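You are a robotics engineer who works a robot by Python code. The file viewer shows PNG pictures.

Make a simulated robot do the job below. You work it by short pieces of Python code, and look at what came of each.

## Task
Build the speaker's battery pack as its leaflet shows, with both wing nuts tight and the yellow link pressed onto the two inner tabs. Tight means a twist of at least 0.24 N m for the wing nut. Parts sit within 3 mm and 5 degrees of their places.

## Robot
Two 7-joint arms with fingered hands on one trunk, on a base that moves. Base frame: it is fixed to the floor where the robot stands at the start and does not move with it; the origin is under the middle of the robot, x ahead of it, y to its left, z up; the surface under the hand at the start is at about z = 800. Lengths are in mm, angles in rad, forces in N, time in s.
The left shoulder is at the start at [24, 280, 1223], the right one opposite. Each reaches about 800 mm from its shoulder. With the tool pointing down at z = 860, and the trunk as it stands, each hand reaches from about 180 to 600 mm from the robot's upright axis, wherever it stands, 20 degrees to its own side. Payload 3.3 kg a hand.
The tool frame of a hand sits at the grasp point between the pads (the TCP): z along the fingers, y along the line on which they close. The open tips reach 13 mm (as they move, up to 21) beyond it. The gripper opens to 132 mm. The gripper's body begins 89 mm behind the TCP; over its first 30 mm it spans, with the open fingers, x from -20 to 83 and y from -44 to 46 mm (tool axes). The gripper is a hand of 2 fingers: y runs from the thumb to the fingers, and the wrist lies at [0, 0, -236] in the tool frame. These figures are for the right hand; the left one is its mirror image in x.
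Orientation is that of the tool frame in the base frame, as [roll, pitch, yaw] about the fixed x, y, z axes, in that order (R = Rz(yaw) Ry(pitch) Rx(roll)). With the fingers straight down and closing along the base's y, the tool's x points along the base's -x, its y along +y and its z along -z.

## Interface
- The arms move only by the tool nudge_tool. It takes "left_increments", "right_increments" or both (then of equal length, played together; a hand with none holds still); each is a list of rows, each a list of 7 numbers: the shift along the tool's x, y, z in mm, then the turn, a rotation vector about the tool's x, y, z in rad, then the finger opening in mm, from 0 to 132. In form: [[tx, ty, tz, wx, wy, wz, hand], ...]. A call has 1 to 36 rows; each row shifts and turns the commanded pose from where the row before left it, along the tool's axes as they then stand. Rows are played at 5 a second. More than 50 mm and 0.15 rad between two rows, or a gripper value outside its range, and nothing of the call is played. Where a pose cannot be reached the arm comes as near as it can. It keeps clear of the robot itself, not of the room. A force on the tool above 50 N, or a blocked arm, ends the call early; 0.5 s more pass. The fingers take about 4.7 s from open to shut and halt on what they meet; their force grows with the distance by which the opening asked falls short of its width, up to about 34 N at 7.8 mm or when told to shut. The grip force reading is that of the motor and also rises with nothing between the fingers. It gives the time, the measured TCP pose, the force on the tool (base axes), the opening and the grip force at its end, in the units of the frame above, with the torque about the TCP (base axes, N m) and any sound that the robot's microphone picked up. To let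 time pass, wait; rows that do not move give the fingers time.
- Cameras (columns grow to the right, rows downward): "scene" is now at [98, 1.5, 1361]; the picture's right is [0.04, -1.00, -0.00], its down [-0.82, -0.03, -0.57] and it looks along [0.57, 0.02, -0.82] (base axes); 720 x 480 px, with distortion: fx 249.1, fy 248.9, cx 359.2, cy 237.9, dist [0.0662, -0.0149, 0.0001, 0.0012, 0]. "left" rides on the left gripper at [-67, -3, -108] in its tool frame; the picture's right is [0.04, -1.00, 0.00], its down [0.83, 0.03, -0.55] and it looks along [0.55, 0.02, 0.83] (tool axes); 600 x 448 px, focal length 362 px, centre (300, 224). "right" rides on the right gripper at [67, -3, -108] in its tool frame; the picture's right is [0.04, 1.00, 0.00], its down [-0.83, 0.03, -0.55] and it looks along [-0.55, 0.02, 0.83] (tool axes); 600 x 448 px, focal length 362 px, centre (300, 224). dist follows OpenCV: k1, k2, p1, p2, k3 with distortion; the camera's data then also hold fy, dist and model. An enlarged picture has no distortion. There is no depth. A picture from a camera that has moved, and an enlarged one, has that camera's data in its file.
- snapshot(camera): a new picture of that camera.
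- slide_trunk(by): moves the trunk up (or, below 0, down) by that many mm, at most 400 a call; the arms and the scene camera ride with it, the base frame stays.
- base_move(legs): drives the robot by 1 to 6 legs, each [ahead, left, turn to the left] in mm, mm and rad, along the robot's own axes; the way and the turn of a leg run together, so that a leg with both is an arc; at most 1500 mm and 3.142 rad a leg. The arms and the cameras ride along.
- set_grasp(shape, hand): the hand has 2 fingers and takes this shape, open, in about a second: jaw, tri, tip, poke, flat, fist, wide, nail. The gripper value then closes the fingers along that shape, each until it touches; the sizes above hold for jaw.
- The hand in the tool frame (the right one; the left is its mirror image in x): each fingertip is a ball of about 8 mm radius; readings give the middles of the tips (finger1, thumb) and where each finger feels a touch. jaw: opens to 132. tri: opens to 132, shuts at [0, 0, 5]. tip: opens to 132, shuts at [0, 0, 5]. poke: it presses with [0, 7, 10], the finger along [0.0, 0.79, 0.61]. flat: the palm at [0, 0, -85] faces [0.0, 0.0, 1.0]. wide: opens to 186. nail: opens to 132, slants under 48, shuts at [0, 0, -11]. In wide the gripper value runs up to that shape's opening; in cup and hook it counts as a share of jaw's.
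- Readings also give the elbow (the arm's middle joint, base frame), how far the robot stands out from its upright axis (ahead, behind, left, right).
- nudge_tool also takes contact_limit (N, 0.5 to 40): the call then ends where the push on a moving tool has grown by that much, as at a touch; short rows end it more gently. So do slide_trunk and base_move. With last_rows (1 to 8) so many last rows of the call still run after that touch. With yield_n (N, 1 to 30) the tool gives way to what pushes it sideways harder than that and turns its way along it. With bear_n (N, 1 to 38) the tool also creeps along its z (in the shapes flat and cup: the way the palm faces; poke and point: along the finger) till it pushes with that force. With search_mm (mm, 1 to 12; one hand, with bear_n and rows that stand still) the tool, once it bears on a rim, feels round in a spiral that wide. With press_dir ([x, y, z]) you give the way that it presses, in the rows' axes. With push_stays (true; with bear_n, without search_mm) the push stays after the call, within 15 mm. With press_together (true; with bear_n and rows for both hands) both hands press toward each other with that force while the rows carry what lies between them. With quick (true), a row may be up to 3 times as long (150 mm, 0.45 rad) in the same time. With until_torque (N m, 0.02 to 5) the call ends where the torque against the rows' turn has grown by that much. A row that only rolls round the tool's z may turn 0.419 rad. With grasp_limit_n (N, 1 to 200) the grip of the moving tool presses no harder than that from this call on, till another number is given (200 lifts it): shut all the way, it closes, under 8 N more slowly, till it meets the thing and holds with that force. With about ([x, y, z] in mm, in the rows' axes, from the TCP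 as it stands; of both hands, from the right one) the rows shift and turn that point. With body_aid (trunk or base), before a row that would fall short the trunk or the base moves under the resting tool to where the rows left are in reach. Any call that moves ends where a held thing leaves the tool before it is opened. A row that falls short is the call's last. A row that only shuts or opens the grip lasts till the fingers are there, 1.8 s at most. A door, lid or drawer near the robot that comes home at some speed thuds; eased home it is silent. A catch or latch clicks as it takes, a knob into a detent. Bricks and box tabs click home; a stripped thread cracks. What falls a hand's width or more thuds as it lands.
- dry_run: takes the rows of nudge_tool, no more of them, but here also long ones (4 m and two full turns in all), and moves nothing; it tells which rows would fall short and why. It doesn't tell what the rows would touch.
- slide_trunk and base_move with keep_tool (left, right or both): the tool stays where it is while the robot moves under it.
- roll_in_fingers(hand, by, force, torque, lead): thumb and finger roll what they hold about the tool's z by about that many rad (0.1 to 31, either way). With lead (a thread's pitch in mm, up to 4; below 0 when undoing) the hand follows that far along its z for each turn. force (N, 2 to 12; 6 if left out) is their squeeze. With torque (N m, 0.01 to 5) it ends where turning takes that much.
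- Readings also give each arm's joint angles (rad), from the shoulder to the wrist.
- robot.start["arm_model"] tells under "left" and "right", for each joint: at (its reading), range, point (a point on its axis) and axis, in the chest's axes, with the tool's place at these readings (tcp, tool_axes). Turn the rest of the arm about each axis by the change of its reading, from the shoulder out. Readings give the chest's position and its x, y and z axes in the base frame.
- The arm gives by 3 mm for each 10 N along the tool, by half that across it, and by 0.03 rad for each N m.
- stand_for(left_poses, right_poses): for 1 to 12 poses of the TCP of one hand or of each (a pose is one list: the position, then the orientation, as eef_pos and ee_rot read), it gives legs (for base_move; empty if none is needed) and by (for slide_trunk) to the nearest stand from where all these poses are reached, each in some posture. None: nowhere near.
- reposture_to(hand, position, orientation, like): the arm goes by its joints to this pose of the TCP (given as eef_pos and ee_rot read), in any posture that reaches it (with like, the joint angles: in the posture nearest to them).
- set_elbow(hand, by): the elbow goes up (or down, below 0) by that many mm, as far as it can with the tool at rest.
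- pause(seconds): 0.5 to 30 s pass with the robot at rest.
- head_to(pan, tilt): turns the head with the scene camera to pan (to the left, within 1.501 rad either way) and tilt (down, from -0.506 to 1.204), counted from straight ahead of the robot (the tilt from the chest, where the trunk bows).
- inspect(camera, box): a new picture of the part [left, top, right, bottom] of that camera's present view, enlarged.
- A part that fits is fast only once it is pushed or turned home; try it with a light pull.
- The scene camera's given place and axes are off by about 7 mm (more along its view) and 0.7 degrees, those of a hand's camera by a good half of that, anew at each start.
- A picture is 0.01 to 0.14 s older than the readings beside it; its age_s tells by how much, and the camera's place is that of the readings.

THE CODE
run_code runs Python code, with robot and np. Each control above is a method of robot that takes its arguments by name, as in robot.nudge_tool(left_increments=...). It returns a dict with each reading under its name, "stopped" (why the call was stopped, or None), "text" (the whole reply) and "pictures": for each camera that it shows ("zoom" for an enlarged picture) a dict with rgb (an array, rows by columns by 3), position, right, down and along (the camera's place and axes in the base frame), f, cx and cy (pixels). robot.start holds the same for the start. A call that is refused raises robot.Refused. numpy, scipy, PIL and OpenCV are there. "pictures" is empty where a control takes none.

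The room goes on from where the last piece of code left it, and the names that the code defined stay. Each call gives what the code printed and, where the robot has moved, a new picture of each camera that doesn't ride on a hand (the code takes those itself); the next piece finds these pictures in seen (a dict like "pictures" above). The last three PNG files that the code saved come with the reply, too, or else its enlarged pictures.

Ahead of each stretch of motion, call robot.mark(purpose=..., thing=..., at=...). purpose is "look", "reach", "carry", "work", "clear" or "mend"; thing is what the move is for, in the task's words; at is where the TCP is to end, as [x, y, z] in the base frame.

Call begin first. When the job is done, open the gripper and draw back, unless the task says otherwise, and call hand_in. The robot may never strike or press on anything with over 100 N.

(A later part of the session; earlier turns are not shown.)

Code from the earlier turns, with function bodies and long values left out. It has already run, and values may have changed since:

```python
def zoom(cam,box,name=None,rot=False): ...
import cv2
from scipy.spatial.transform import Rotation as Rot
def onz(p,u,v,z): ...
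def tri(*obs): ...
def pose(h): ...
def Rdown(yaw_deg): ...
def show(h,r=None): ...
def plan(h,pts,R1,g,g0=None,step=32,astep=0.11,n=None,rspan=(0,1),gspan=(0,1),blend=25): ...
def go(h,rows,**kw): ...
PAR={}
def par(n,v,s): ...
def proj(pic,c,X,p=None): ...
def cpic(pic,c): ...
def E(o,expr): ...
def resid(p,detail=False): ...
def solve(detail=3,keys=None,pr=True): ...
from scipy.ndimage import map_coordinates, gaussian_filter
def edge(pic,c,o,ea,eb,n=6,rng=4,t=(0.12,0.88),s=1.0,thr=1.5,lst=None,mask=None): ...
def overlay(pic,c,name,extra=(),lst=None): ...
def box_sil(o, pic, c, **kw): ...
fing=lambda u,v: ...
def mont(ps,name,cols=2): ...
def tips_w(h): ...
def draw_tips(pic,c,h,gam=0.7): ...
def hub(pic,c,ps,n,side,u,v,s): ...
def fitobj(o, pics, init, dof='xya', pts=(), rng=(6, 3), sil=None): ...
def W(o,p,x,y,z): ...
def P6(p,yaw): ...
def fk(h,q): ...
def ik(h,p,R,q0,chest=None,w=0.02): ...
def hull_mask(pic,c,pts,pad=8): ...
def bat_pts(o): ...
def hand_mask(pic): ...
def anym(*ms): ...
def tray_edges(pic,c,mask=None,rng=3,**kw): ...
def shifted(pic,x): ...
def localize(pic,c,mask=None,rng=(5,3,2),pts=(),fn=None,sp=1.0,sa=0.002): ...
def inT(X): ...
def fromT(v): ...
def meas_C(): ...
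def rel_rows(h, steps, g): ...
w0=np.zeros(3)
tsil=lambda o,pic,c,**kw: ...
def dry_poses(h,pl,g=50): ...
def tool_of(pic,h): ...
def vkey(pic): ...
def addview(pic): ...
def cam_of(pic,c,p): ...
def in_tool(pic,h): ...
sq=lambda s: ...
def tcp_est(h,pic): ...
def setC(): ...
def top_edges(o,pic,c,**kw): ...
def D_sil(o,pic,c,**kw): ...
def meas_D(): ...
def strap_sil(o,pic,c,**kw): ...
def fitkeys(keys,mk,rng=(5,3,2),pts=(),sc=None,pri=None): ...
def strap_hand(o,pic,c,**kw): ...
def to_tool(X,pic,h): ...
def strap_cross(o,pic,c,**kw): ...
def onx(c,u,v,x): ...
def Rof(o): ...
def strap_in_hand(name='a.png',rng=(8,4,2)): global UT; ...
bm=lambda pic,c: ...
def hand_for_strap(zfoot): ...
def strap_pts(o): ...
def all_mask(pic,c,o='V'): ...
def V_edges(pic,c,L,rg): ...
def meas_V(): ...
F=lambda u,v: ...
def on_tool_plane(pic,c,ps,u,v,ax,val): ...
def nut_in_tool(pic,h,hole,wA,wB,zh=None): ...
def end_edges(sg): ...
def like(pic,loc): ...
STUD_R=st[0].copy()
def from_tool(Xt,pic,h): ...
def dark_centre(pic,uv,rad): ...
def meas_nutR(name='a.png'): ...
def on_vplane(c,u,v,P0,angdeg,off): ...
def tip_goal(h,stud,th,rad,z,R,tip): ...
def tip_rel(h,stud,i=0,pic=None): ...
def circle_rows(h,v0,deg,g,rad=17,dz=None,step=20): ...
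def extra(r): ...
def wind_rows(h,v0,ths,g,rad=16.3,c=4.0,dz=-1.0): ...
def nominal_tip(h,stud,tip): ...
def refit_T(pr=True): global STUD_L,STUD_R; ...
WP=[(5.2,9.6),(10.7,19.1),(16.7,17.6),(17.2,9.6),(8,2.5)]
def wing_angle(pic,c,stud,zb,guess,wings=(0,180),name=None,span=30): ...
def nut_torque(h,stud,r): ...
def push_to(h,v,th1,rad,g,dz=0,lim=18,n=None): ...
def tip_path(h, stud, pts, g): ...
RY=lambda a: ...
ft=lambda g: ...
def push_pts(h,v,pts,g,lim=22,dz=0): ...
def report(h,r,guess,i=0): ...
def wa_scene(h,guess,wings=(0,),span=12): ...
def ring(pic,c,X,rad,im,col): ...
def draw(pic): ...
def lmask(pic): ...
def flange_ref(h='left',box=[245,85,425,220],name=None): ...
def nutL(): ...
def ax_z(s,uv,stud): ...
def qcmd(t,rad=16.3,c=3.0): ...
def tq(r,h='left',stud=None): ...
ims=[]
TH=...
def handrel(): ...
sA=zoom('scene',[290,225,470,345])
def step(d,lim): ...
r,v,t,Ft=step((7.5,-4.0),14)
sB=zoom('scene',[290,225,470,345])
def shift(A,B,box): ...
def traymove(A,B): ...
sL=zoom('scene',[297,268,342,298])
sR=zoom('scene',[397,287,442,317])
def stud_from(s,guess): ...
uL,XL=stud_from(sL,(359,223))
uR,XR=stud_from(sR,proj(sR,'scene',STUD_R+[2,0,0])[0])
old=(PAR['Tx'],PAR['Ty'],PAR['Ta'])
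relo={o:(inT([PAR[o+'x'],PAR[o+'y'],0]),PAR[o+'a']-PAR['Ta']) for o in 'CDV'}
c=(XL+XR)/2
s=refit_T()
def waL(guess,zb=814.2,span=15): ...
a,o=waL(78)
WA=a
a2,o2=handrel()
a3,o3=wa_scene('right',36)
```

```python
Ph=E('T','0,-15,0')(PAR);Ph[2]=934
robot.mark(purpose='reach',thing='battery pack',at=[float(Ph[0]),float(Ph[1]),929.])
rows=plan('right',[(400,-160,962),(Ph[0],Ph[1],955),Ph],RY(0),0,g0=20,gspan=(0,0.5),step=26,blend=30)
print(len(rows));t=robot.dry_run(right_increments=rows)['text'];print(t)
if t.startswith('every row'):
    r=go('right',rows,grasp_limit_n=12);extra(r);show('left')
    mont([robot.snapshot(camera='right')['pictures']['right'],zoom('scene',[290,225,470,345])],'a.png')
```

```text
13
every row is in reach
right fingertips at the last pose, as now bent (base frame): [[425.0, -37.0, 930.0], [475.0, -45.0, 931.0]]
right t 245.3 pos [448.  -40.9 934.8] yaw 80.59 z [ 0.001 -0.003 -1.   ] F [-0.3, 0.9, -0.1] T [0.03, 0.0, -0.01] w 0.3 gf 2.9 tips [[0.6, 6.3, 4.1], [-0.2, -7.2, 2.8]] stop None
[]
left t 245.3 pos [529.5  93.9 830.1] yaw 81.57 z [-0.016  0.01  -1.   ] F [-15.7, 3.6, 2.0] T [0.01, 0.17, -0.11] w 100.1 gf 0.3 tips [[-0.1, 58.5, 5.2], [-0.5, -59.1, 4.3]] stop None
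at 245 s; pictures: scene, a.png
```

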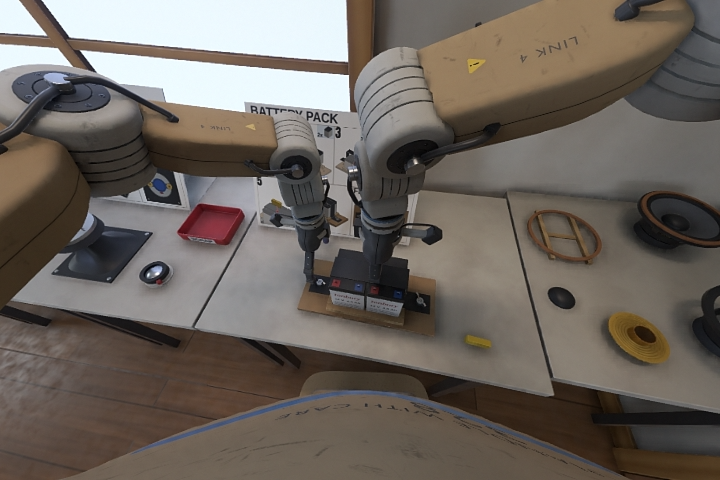

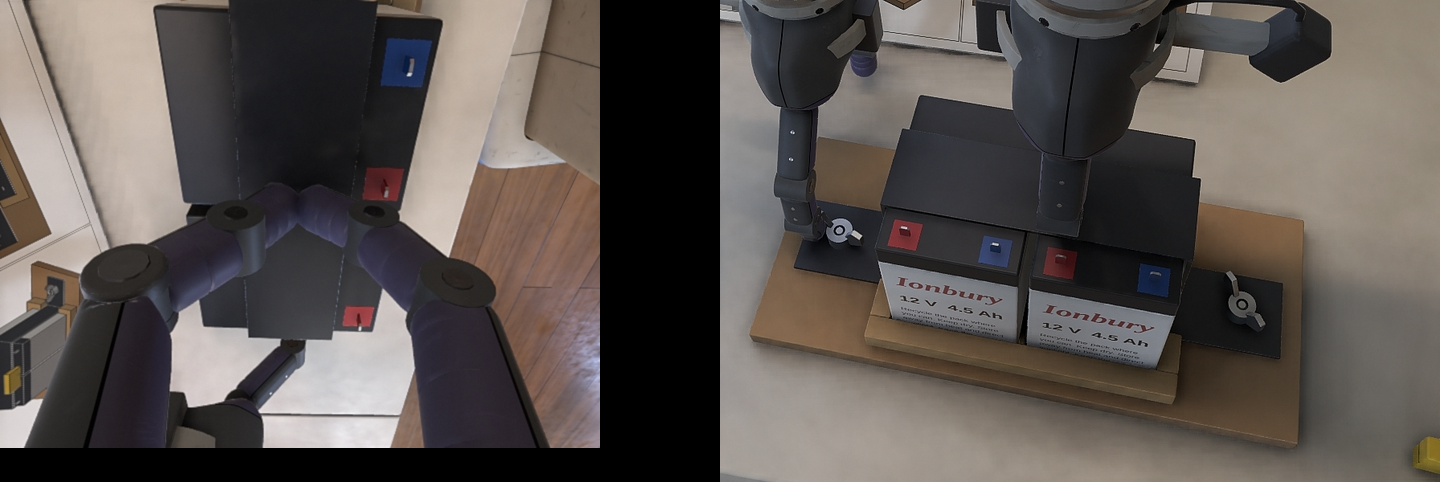

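```python
TABPIC=[zoom('right',[345,150,425,210]),zoom('right',[370,35,450,95]),robot.snapshot(camera='right')['pictures']['right']]
robot.mark(purpose='work',thing='battery pack',at=[float(Ph[0]),float(Ph[1]),927.])
r=go('right',[[0,0,1.5,0,0,0,0]]*2+[[0]*7]*8,bear_n=22,push_stays=True);extra(r);print(r.get('right_touch'),r.get('right_mean force'));show('left')
sA=zoom('scene',[290,225,470,345]);traymove(sB,sA)
def studL():
    global STUD_L
    s=zoom('scene',[297,268,342,298]);uv,X=stud_from(s,proj(s,'scene',STUD_L)[0]);STUD_L=np.array([X[0],X[1],823.8]);print('stud',STUD_L)
studL();v=tip_rel('left',STUD_L,0);t,Ft=tq(r);nut_torque('left',STUD_L,r)
a,o=waL(71);WA=a;a2,o2=handrel()
mont([o,o2,TABPIC[0],TABPIC[1]],'a.png')
```

```text
right t 247.4 pos [450.6 -40.5 929.1] yaw 80.36 z [ 0.006  0.    -1.   ] F [0.5, -1.9, 21.5] T [-0.04, -0.08, -0.03] w 0.7 gf 12.0 tips [[-0.6, 5.4, 3.7], [0.3, -6.0, 3.0]] stop None
[]
None [0.9, -2.58, 22.41]
left t 247.4 pos [529.8  93.8 830.2] yaw 81.57 z [-0.016  0.01  -1.   ] F [-14.5, 4.6, 0.9] T [0.02, 0.13, -0.1] w 100.0 gf 0.0 tips [[-0.1, 58.5, 5.2], [-0.5, -59.1, 4.3]] stop None
px shift: leaflet [-2.38 20.58] tray near-left [ 1.72 -0.75] tray near-right [3.13 0.69]
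stud [471.449  86.943 823.8  ]
tip [-2.546 15.602  2.431] r 15.8 th 99.3
F tray [-15.255   1.831   1.26 ] touch [[1.5, 52.2, 4.5]] torque 0.222
F tray [-15.255   1.831   1.26 ] torque about stud: wrench 0.269 touch 0.22211391407778935
wing angle 71.0 shift [0. 0.]
wing angle 69.5 shift [-2 -2]
at 247 s; pictures: scene, a.png
```

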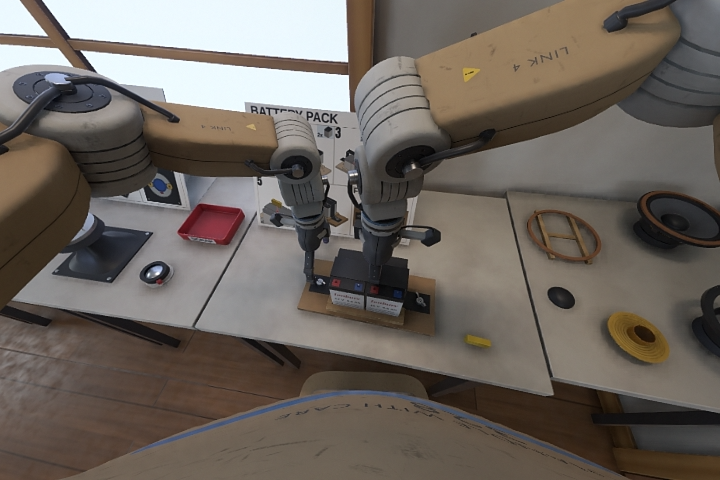

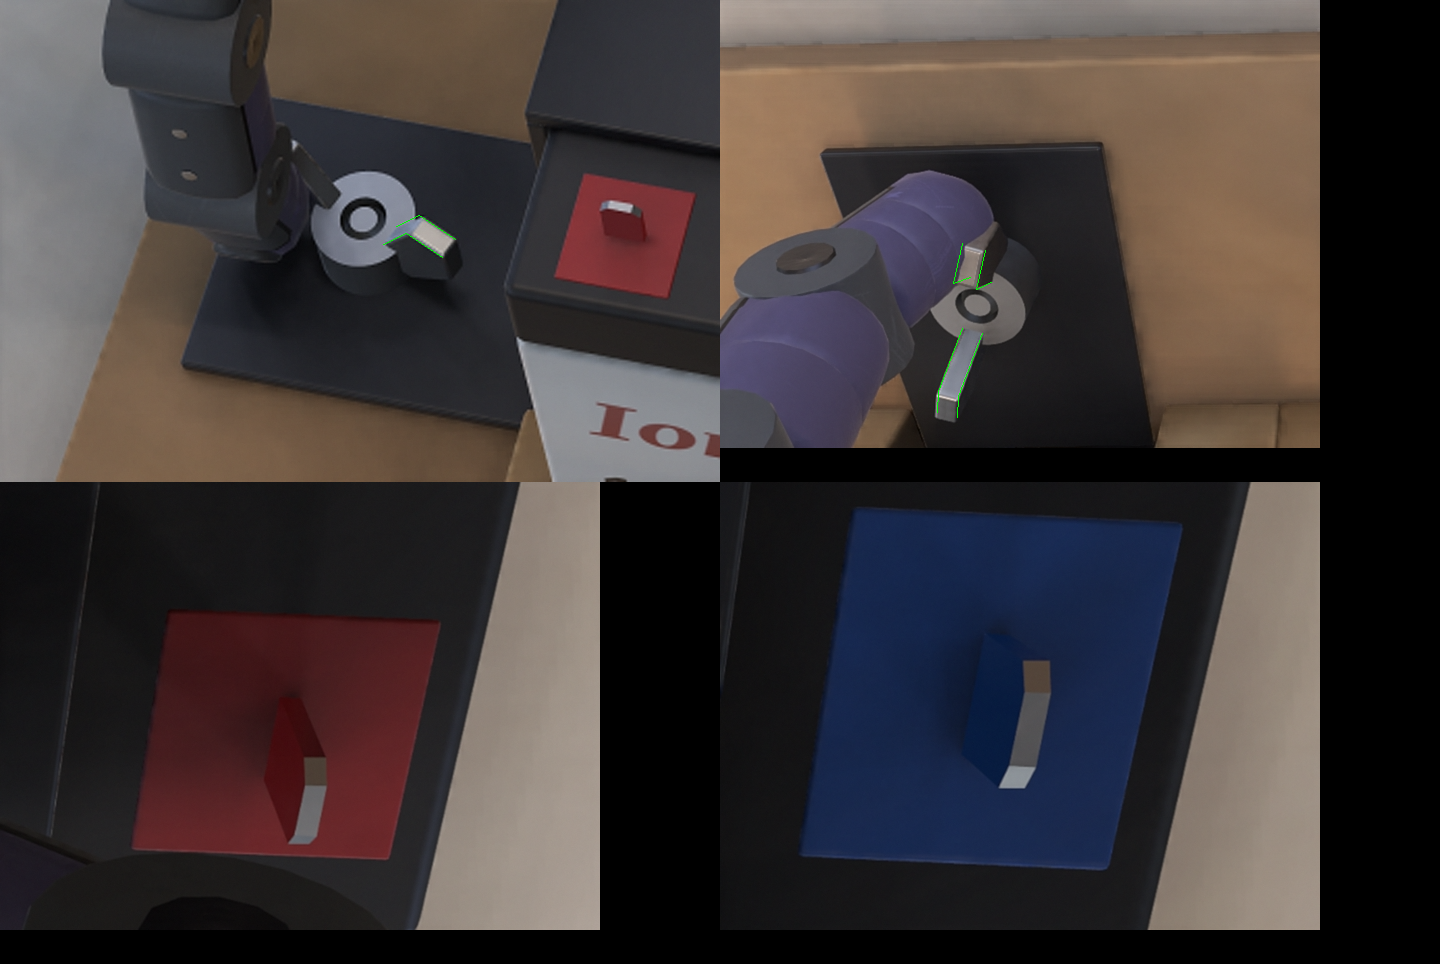

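```python
robot.mark(purpose='work',thing='left wing nut',at=list(map(float,pose('left')[0]+fromT([3,-0.5,0]))))
def step(d,lim):
    global WA
    d=fromT([d[0],d[1],0]);st=[(d*k,w0) for k in (.25,.55,.85,1,1,1,1,1)]
    r=go('left',rel_rows('left',st,100),contact_limit=lim);extra(r);show('right')
    studL();v=tip_rel('left',STUD_L,0);t,Ft=tq(r);nut_torque('left',STUD_L,r)
    a,o=waL(WA-4);WA=a;a2,o2=handrel();mont([o,o2],'a.png');return r,v,t,Ft
r,v,t,Ft=step((4.0,-3.1),10)
```

```text
left t 249.4 pos [531.6  92.9 829.9] yaw 81.23 z [-0.017  0.014 -1.   ] F [-16.3, 8.3, 1.7] T [0.02, 0.17, -0.41] w 101.9 gf 0.0 tips [[0.0, 59.6, 4.2], [-0.5, -59.1, 4.3]] stop None
[]
right t 249.4 pos [450.5 -40.5 929.1] yaw 80.42 z [ 0.007 -0.001 -1.   ] F [1.3, -2.0, 20.6] T [0.0, -0.09, -0.04] w 0.7 gf 12.1 tips [[-0.6, 5.4, 3.7], [0.3, -6.0, 3.0]] stop None
stud [471.797  86.161 823.8  ]
tip [-0.951 15.479  3.129] r 15.5 th 93.5
F tray [-17.116   6.337   2.41 ] touch [[2.6, 55.3, 4.1]] torque 0.243
F tray [-17.116   6.337   2.41 ] torque about stud: wrench 0.195 touch 0.2426629194501008
wing angle 68.5 shift [0. 0.]
wing angle 69.5 shift [ 5 -1]
at 249 s; pictures: scene, a.png
```

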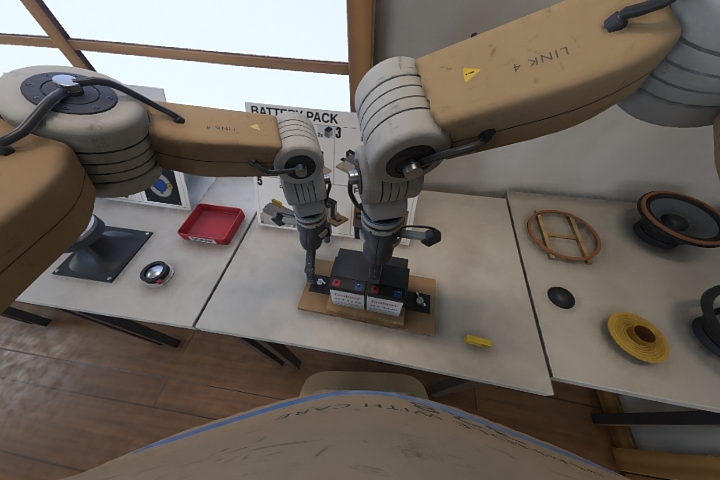

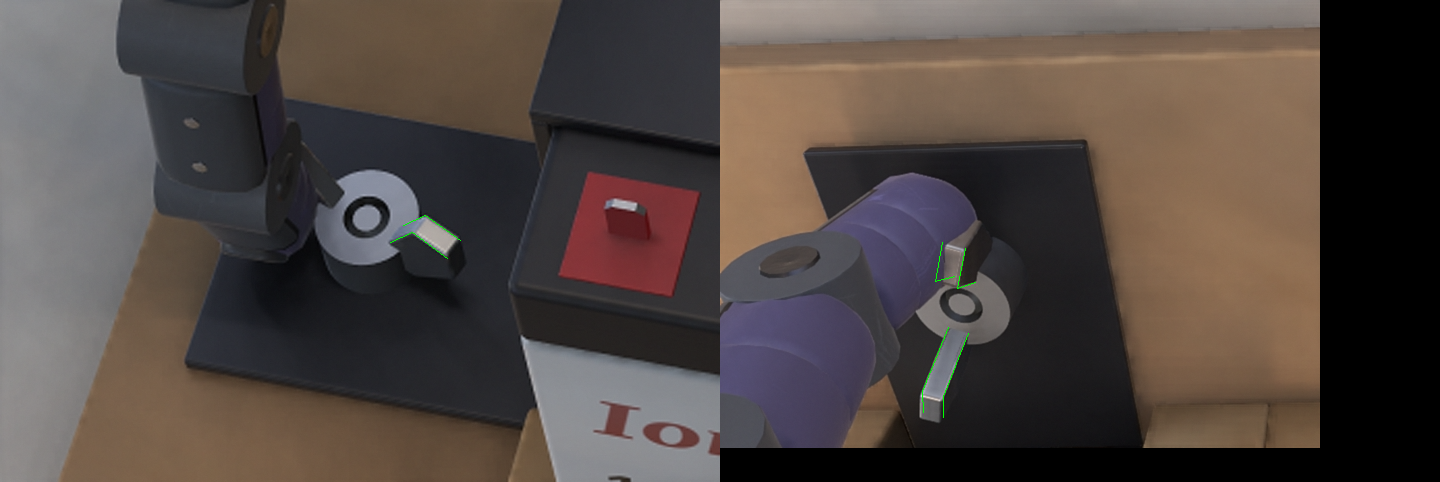

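```python
r,v,t,Ft=step((6.0,-2.5),11)
```

```text
left t 251.2 pos [535.4  91.1 829.6] yaw 80.78 z [-0.018  0.017 -1.   ] F [-21.7, 14.5, 1.3] T [0.07, 0.14, -0.63] w 104.8 gf 0.1 tips [[1.0, 62.0, 3.3], [-0.5, -59.1, 4.3]] stop None
[]
right t 251.2 pos [450.5 -40.6 929.1] yaw 80.42 z [ 0.007 -0.001 -1.   ] F [1.6, -2.7, 21.1] T [-0.05, -0.1, -0.03] w 0.7 gf 11.8 tips [[-0.6, 5.4, 3.7], [0.3, -6.0, 3.0]] stop None
stud [471.884  86.148 823.8  ]
tip [-0.453 14.207  4.04 ] r 14.2 th 91.8
F tray [-23.778   9.713   1.32 ] touch [[2.2, 57.8, 4.1]] torque 0.346
F tray [-23.778   9.713   1.32 ] torque about stud: wrench 0.398 touch 0.34613583567926015
wing angle 68.0 shift [0. 0.]
wing angle 69.5 shift [-5 -3]
at 251 s; pictures: scene, a.png
```

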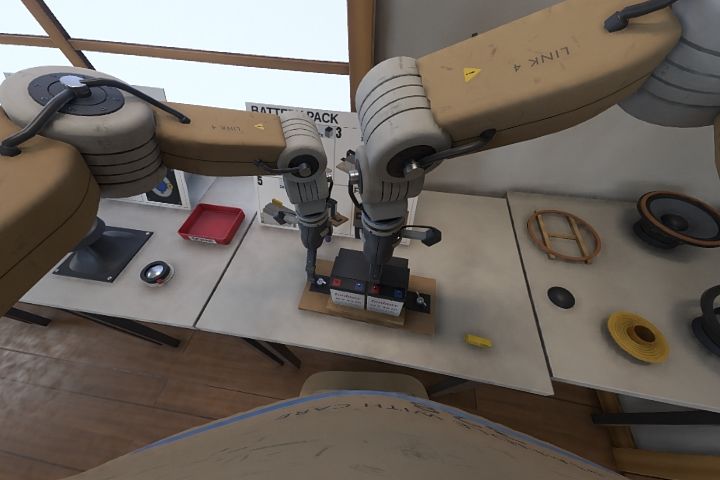

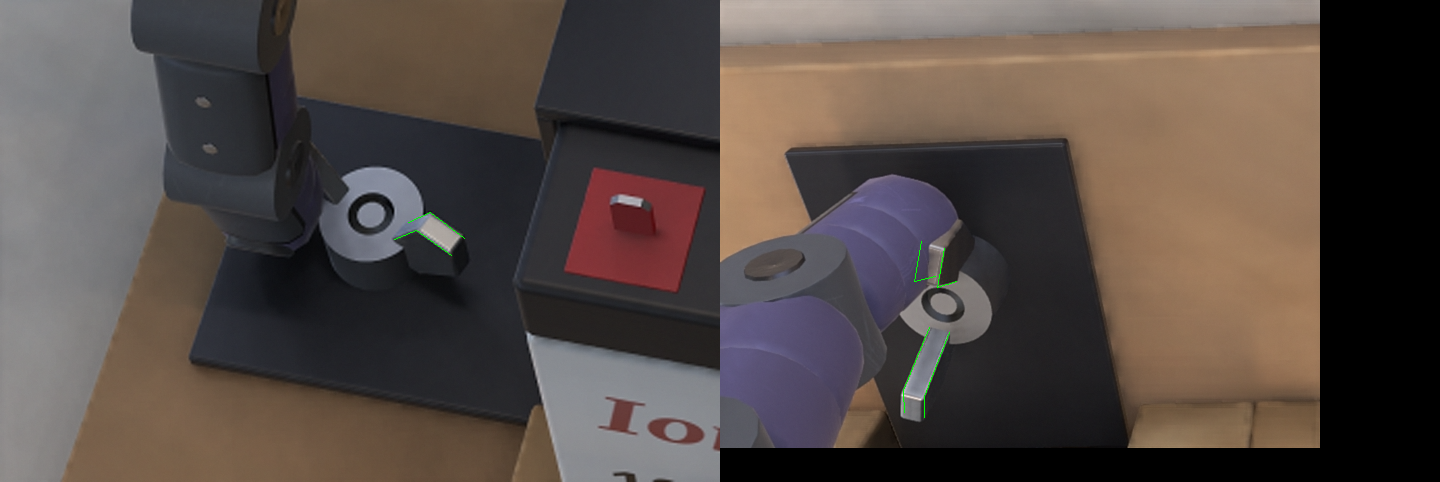

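```python
p,R=pose('left')
W=[(-3,1,0),(-9,3,0),(-16,5.5,0),(-23,8,0),(-29,11,1.5),(-33,15,8),(-35,22,22),(-37,33,42),(-40,48,66),(-43,64,90),(-46,78,110),(-48,88,124),(-49,93,130)]
robot.mark(purpose='clear',thing='left wing nut',at=list(map(float,p+fromT(np.array(W[-1])+[10,-5,0]))))
r=go('left',rel_rows('left',[(fromT(w),w0) for w in W],100));extra(r);show('right')
studL();a,o=waL(68);a3,o3=wa_scene('right',36)
mont([o,o3,zoom('scene',[290,240,445,345]),zoom('scene',[447,323,507,363])],'a.png')
```

```text
left t 254.8 pos [506.4 183.2 960.4] yaw 82.02 z [-0.     0.004 -1.   ] F [-0.8, 0.7, 0.2] T [-0.01, 0.01, 0.01] w 99.6 gf 0.2 tips [[0.2, 58.1, 5.6], [-0.5, -59.1, 4.3]] stop None
[]
right t 254.8 pos [450.6 -40.5 929. ] yaw 80.53 z [ 0.006 -0.001 -1.   ] F [-0.8, -1.8, 21.6] T [-0.05, -0.08, 0.0] w 0.6 gf 12.2 tips [[-0.6, 5.4, 3.7], [0.3, -6.0, 3.0]] stop None
stud [471.234  86.989 823.8  ]
wing angle 71.0 shift [0. 0.]
wing angle 36.5 shift [0. 0.]
at 255 s; pictures: scene, a.png
```

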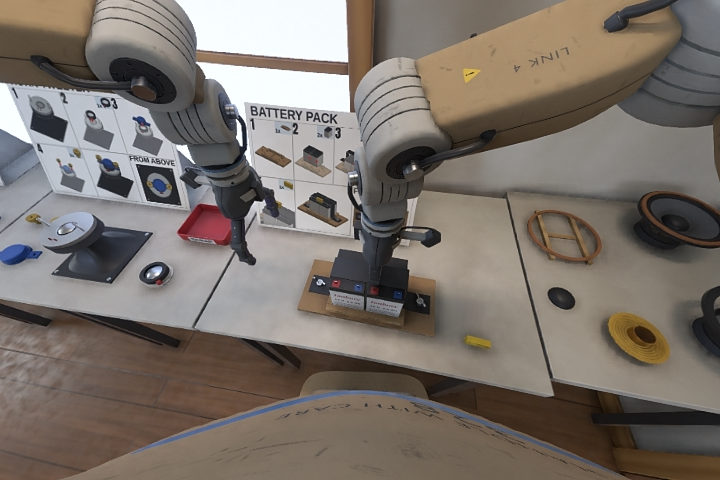

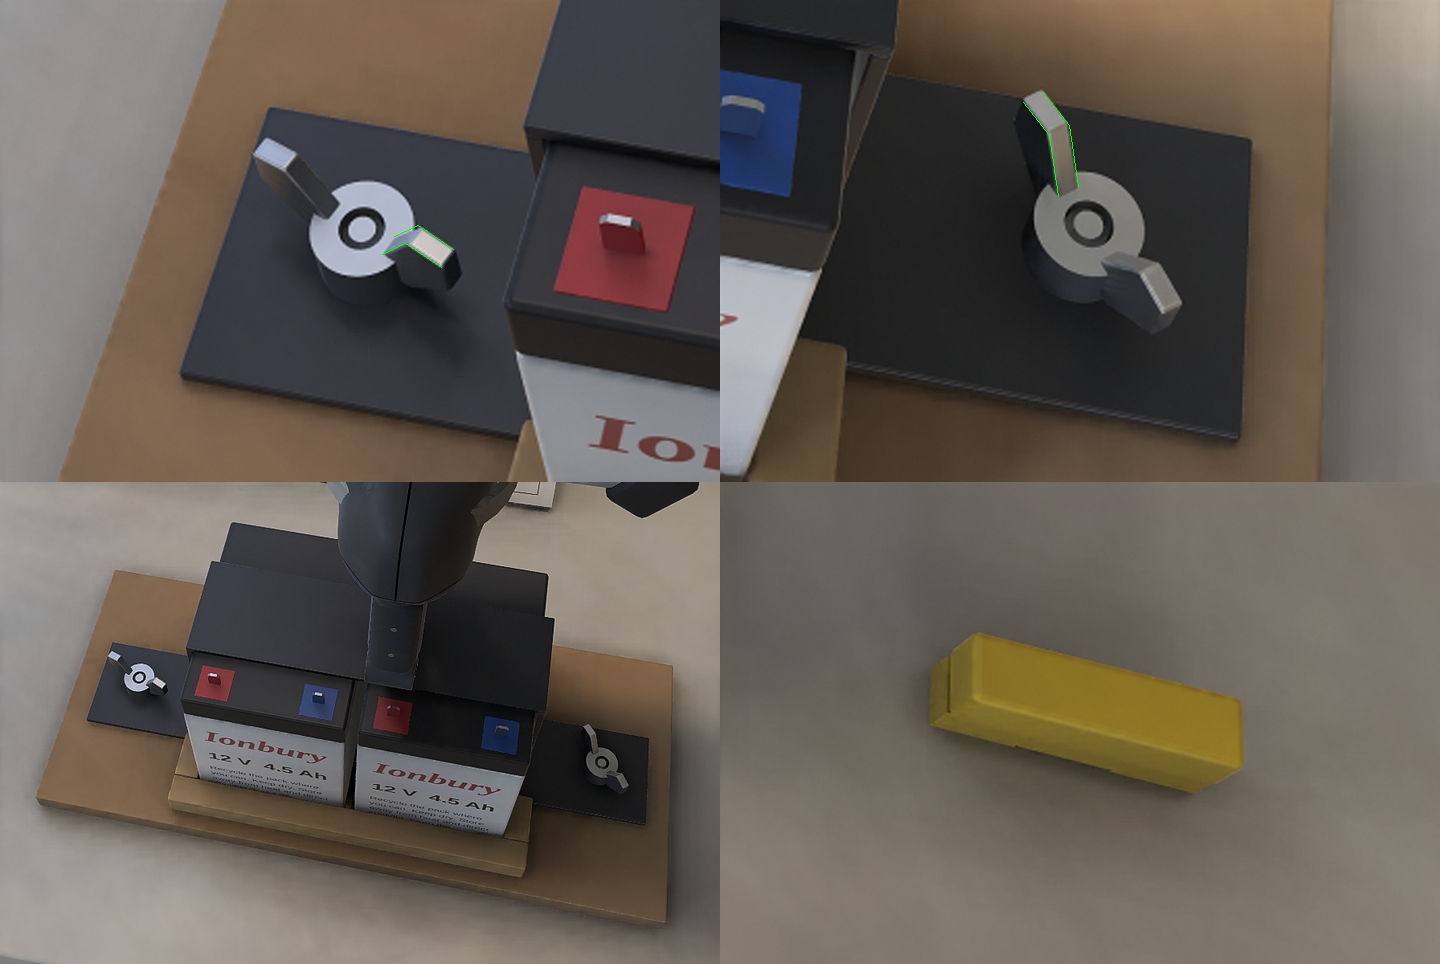

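```python
sN=zoom('scene',[297,268,342,298])
def sh2(A,B,box,init=(2,6)):
    f=lambda P:gaussian_filter(np.sqrt(np.asarray(P['rgb']).astype(np.float32).mean(2)),1.0)
    a=f(A)[box[1]:box[3],box[0]:box[2]];b=f(B);W=np.array([[1,0,box[0]+init[0]],[0,1,box[1]+init[1]]],np.float32)
    cc,W=cv2.findTransformECC(a,b,W,cv2.MOTION_TRANSLATION,(3,200,1e-6),None,1);return (W[:,2]-box[:2]).round(2),round(cc,3)
print('hole',sh2(sL,sN,[332,196,384,250]),'wing',sh2(sL,sN,[400,212,462,270]),'flange corner',sh2(sL,sN,[165,345,215,390]),'body rim',sh2(sL,sN,[345,168,415,205]))
mont([sL,sN],'a.png');print(WP)
```

```text
hole (array([2.94, 5.6 ]), 0.991) wing (array([3.16, 5.87]), 0.987) flange corner (array([2.52, 6.57]), 0.982) body rim (array([2.92, 5.51]), 0.998)
[(5.2, 9.6), (10.7, 19.1), (16.7, 17.6), (17.2, 9.6), (8, 2.5)]
at 255 s; pictures: a.png
```

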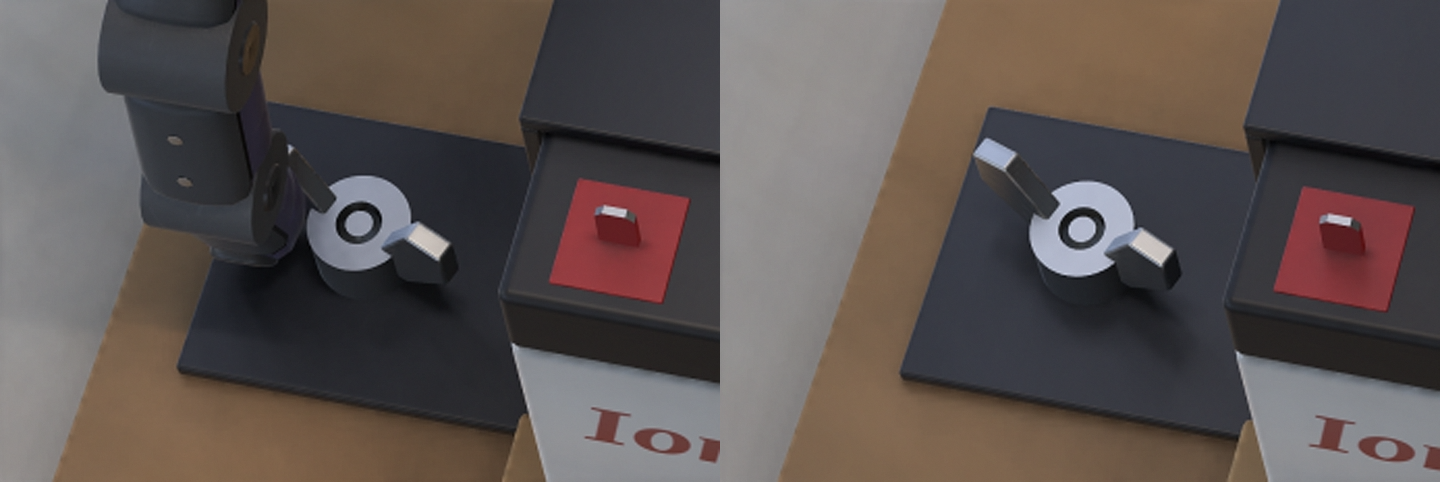

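```python
s=zoom('scene',[447,323,507,363]);c=cpic(s,'scene')
C=np.array([onz(c,u,v,820.5) for u,v in((256,150),(522,218),(251,217),(523,289))]);print(C,C.mean(0))
LK=C.mean(0);e=(C[0]+C[2]-C[1]-C[3]);LKa=np.degrees(np.arctan2(e[1],e[0]));print(LKa)
p,R=pose('right')
robot.mark(purpose='clear',thing='battery pack',at=[float(p[0]),float(p[1]),942.])
r=go('right',rel_rows('right',[([0,0,z],w0) for z in (2,6,12,19)],[0,0,0,26]),grasp_limit_n=200);extra(r)
robot.mark(purpose='reach',thing='yellow link',at=[float(LK[0]),float(LK[1]),820.])
p,R=pose('right')
rows=plan('right',[(440,-55,958),(395,-150,955),(LK[0],LK[1],890),(LK[0],LK[1],846)],Rdown(LKa),26,step=26,blend=30)
t=robot.dry_run(right_increments=rows)['text'];print(t)
if t.startswith('every row') and p[2]>936:
    r=go('right',rows);extra(r)
    mont([zoom('right',[180,70,420,250]),zoom('scene',[447,318,507,358]),refit_T(),zoom('scene',[347,276,389,304])],'a.png')
```

```text
[[ 367.26  -228.593  820.5  ]
 [ 357.555 -270.712  820.5  ]
 [ 356.307 -225.438  820.5  ]
 [ 346.261 -267.917  820.5  ]] [ 356.846 -248.165  820.5  ]
76.85869306114589
right t 256.1 pos [448.5 -38.2 940.6] yaw 80.65 z [-0.    -0.005 -1.   ] F [0.7, -0.9, 0.9] T [0.03, 0.01, -0.02] w 19.1 gf 0.0 tips [[0.4, 15.1, 5.1], [-0.4, -19.4, 4.0]] stop None
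[]
every row is in reach
right fingertips at the last pose, as now bent (base frame): [[340.0, -246.0, 839.0], [378.0, -255.0, 839.0]]
right t 259.9 pos [ 357.7 -248.7  844.2] yaw 76.87 z [-0.001  0.007 -1.   ] F [0.4, -0.2, -0.2] T [-0.02, 0.02, -0.01] w 27.1 gf 0.0 tips [[0.1, 21.1, 5.8], [-0.2, -22.0, 5.3]] stop None
[]
Traceback (most recent call last):
  File "code95", line 5, in refit_T
    fitobj('T',[(s,'scene',all_mask(s,'scene'))],{},sil=tsil,rng=(6,3,2))
                           ~~~~~~~~^^^^^^^^^^^
  File "code61", line 6, in all_mask
    return anym(hull_mask(pic,c,bat_pts('C')+bat_pts('D'),5),*[hull_mask(pic,c,q,8) for q in strap_pts(o)],hand_mask(pic))
                                ~~~~~~~^^^^^
  File "code26", line 5, in bat_pts
    def bat_pts(o): return [E(o,f'{a}*BL,{b}*BW,{c}*BH')(PAR) for a in(-1,1) for b in(-1,1) for c in(0,1)]
                            ~~~~~~~~~~~~~~~~~~~~~~~~~~~~^^^^^
  File "code10", line 28, in <lambda>
    return lambda p: W(o,p,*eval(code,{},p))
                     ~^^^^^^^^^^^^^^^^^^^^^^
TypeError: 'list' object is not callable
at 260 s; pictures: scene, 627_zoom.png, 628_zoom.png, 629_zoom.png
```

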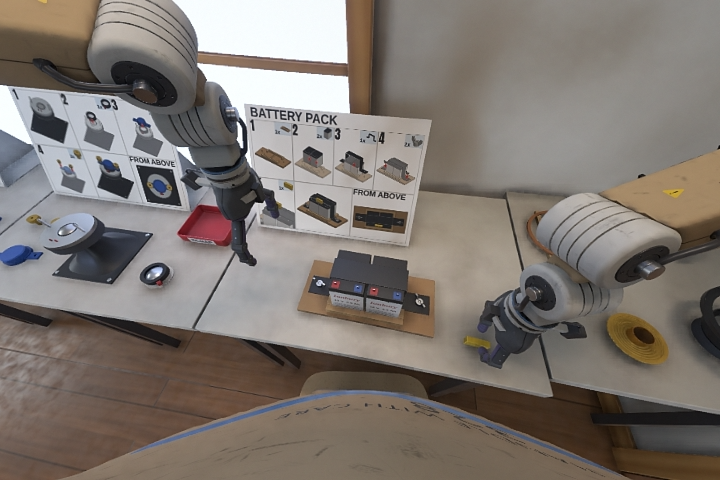

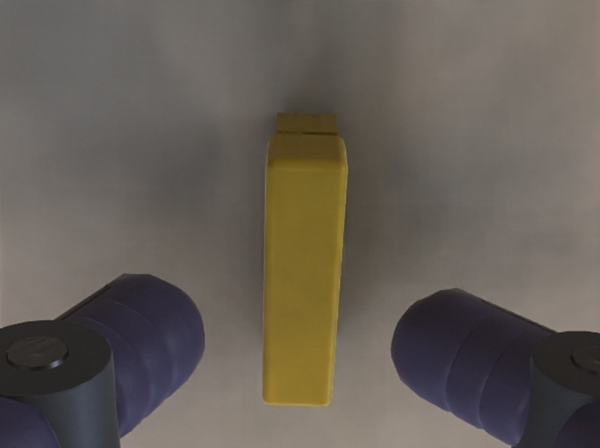

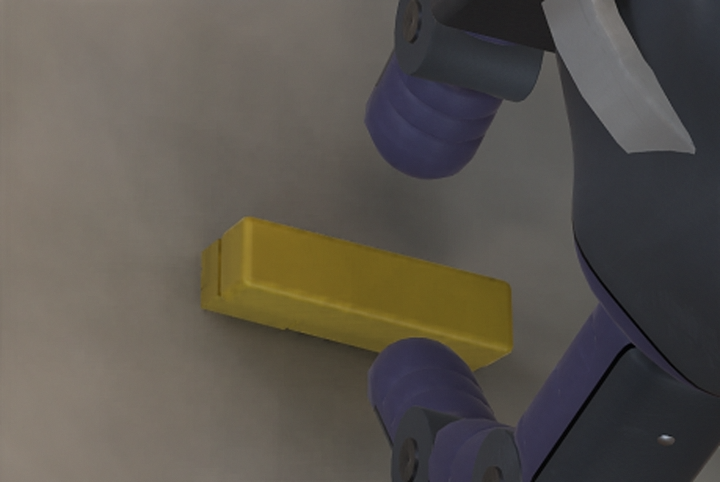

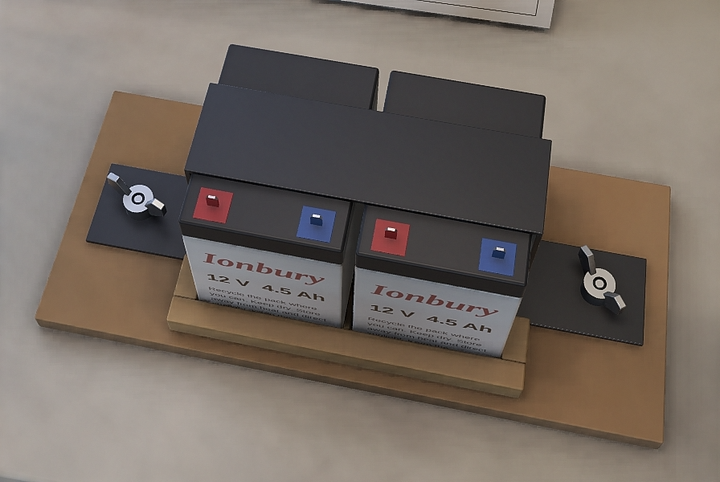

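```python
import linecache,ast
srcs=[]
for k in sorted([k for k in linecache.cache if k.startswith('code')],key=lambda k:int(k[4:])):
    txt=''.join(linecache.getlines(k))
    try: tree=ast.parse(txt)
    except Exception: continue
    for n in tree.body:
        if isinstance(n,ast.FunctionDef):
            if n.name=='W': srcs.append(ast.get_source_segment(txt,n))
            elif not callable(globals().get(n.name)): print('also overwritten',k,n.name)
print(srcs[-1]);exec(srcs[-1])
s=refit_T()
Zh=zoom('right',[235,105,375,240]);Zs=zoom('scene',[460,330,494,353]);Zt=zoom('scene',[350,279,382,300])
mont([Zh,Zs,Zt,zoom('scene',[258,172,312,228])],'a.png');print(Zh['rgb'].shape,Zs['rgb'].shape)
```

```text
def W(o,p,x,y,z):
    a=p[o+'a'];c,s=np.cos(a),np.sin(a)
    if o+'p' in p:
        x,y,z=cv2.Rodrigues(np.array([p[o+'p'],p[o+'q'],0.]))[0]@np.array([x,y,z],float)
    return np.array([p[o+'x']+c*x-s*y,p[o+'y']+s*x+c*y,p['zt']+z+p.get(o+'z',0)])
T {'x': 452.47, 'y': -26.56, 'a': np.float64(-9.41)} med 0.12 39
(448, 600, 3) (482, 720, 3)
at 260 s; pictures: a.png
```

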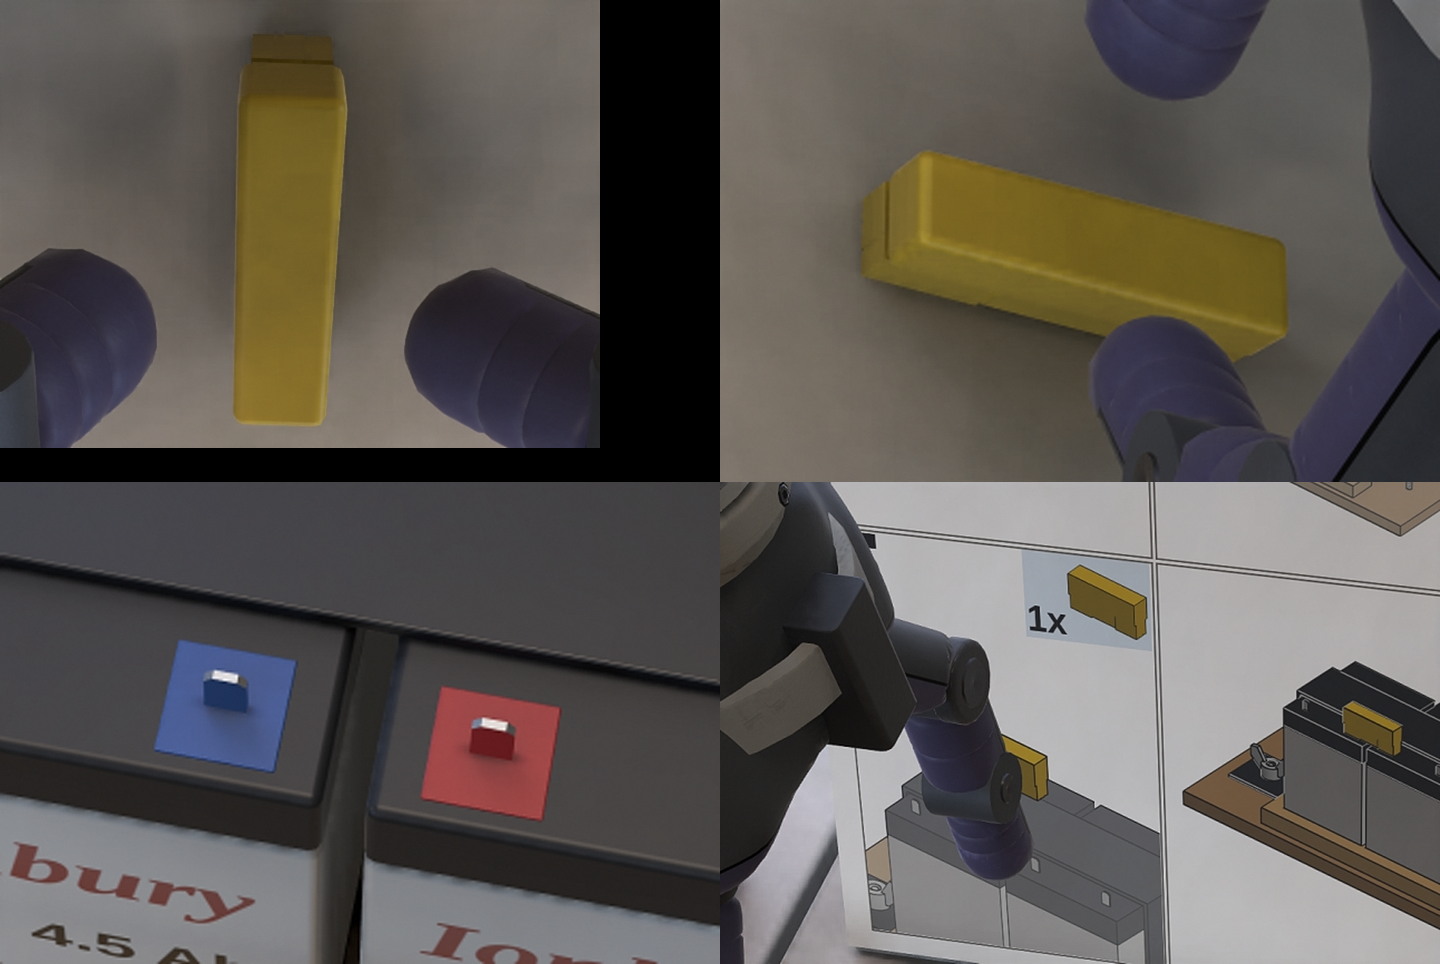

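```python
ch=cpic(Zh,'right');cs=cpic(Zs,'scene')
P=[tri((ch,*a),(cs,*b)) for a,b in(((240,97),(567,240)),((347,101),(568,336)),((233,423),(205,149)),((326,427),(199,240)))]
for q in P: print(q)
C=np.array([q[0] for q in P]);LK=C.mean(0);e=C[2]+C[3]-C[0]-C[1];print(LK,np.degrees(np.arctan2(e[1],e[0])),np.linalg.norm(e)/2,to_tool(LK,Zh,'right'))
Ct=np.array([to_tool(onz(ch,*a,820),Zh,'right') for a in((240,97),(347,101),(233,423),(326,427))]);print(Ct,Ct.mean(0));e=Ct[0]+Ct[1]-Ct[2]-Ct[3];print('angle in tool',np.degrees(np.arctan2(e[1],e[0])))
print('foot',[to_tool(onz(ch,*a,800.2),Zh,'right') for a in((252,33),(333,37))])
ct=cpic(in_tool(Zh,'right'),'right');print('tips',onz(ct,78,332,5.3),onz(ct,483,348,5.8),tcp_est('right',Zh))
c=cpic(Zt,'scene')
for n,pts in dict(blue=((180,158),(296,178),(274,289),(155,268)),red=((442,205),(560,225),(542,338),(421,316))).items():
    Q=np.array([inT(onz(c,*a,912.3)) for a in pts]);print(n,Q.mean(0),np.ptp(Q,axis=0))
print('tab feet',[inT(onz(c,*a,912.3)) for a in((204,223),(248,230),(470,270),(514,277))])
cr=cpic(TABPIC[0],'right')
print('red tab top',[ (inT(x),e) for x,e in [tri((cr,312.5,810-482),(c,493.5,241))]], 'red square by hand cam',np.mean([inT(onz(cr,u,v-482,912.3)) for u,v in((170,612),(440,622),(389,860),(132,849))],0))
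Za=zoom('scene',[356,283,368,291]);Zb=zoom('scene',[366,285,378,293]);mont([Za,Zb],'a.png')
```

```text
(array([ 357.875, -269.915,  822.361]), [0.45, 0.45])
(array([ 346.708, -267.248,  822.036]), [0.39, 0.39])
(array([ 367.454, -227.928,  822.407]), [0.55, 0.55])
(array([ 356.257, -224.95 ,  822.248]), [0.2, 0.2])
[ 357.074 -247.51   822.263] 77.21321735302823 43.21416573723968 [ 0.072  0.765 20.927]
[[ 20.653  -5.566  22.988]
 [ 20.711   6.181  23.038]
 [-23.31   -5.498  23.362]
 [-23.41    6.635  23.415]] [-1.339  0.438 23.201]
angle in tool -0.33983010781063894
foot [array([21.66 , -4.842, 42.783]), array([21.599,  5.13 , 42.827])]
tips [  0.475 -21.708   5.3  ] [ 0.201 21.673  5.8  ] [ 357.897 -248.359  843.64 ]
blue [-34.319  15.166 112.126] [14.066 13.897  0.   ]
red [-34.229 -15.822 112.126] [14.038 13.93   0.   ]
tab feet [array([-34.84 ,  17.684, 112.126]), array([-34.712,  12.525, 112.126]), array([-34.635, -13.423, 112.126]), array([-34.508, -18.509, 112.126])]
red tab top [(array([-34.495, -15.584, 121.304]), [0.24, 0.24])] red square by hand cam [-34.666 -14.628 112.126]
at 260 s; pictures: a.png
```

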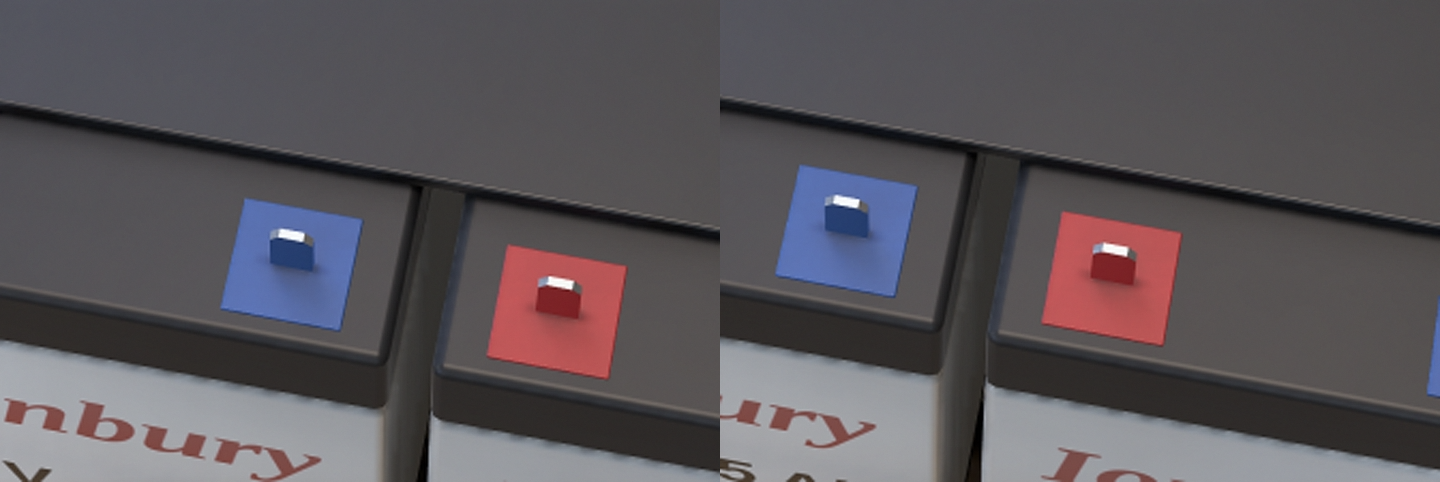

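```python
R=pose('right')[1];d=R.apply([-0.3,0.5,0])
r=go('right',rel_rows('right',[(d*min(1,k/8)+[0,0,-k],w0) for k in (3,8,14,19,22,22.6)],26),contact_limit=4);extra(r)
Zh=zoom('right',[220,110,380,280]);Zs=zoom('scene',[456,326,502,357]);print(tcp_est('right',Zh))
mont([Zh,Zs],'a.png')
```

```text
right t 261.3 pos [ 356.1 -250.   822.5] yaw 76.98 z [-0.003  0.008 -1.   ] F [0.4, 0.2, -0.2] T [0.04, -0.01, 0.02] w 27.1 gf 0.1 tips [[0.1, 21.1, 5.8], [-0.2, -22.0, 5.3]] stop None
[]
[ 356.075 -248.922  822.143]
at 261 s; pictures: scene, a.png
```

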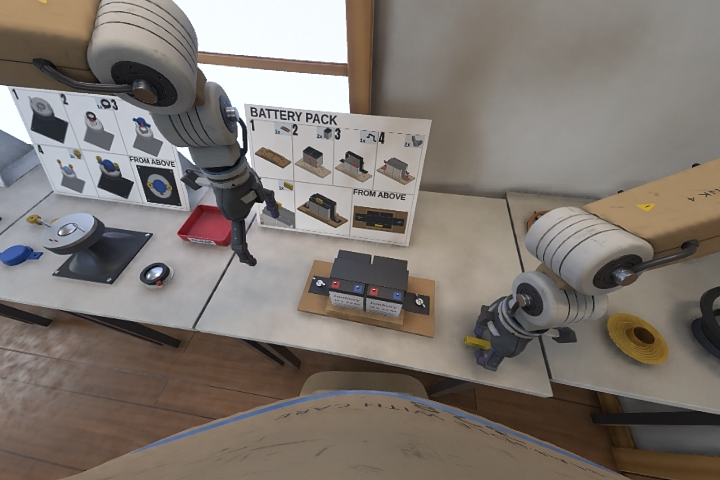

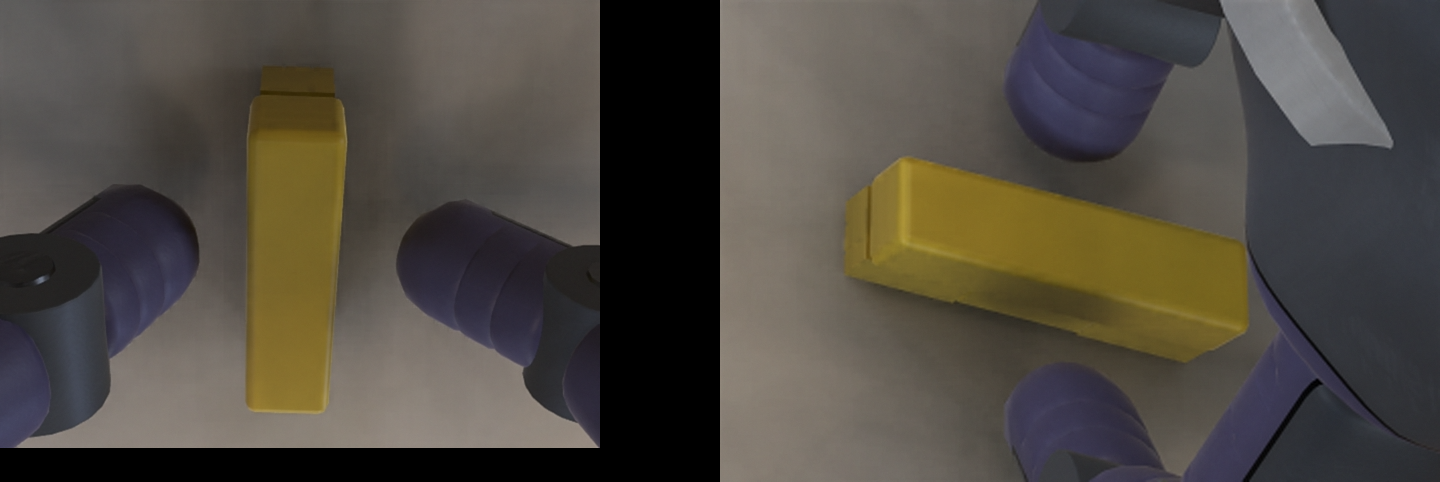

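```python
ch=cpic(Zh,'right')
Ct=np.array([to_tool(onz(ch,*a,822.2),Zh,'right') for a in((247,138),(347,142),(246,410),(327,413))]);print(Ct,Ct.mean(0))
print('foot',[to_tool(onz(ch,*a,800.2),Zh,'right') for a in((261,66),(334,69))])
dx=float(np.clip(Ct.mean(0)[0]-0.3,-1.5,1.5))
r=go('right',[[dx/2,-0.3,0.4,0,0,0,26],[dx/2,-0.3,0.4,0,0,0,26],[0,0,0,0,0,0,0],[0]*7,[0]*7],grasp_limit_n=7.5);extra(r);print(r.get('right_touch'))
Zh=zoom('right',[220,110,380,280]);Zs=zoom('scene',[456,326,502,357]);print(tcp_est('right',Zh))
mont([Zh,Zs],'a.png')
```

```text
[[ 20.131  -6.865  -0.694]
 [ 20.133   4.924  -0.634]
 [-21.765  -6.524  -0.491]
 [-21.814   5.017  -0.433]] [-0.828 -0.862 -0.563]
foot [array([20.931, -6.129, 21.307]), array([20.939,  3.843, 21.357])]
right t 263.2 pos [ 356.5 -249.   819.3] yaw 76.98 z [-0.001  0.007 -1.   ] F [0.2, -0.9, -0.1] T [0.01, 0.0, -0.04] w 9.2 gf 7.3 tips [[0.5, 12.9, 5.1], [-0.3, -10.8, 4.6]] stop None
[]
[[-0.6, 7.1, 5.0], [0.0, -5.7, 3.8]]
[ 356.181 -248.347  820.34 ]
at 263 s; pictures: scene, a.png
```

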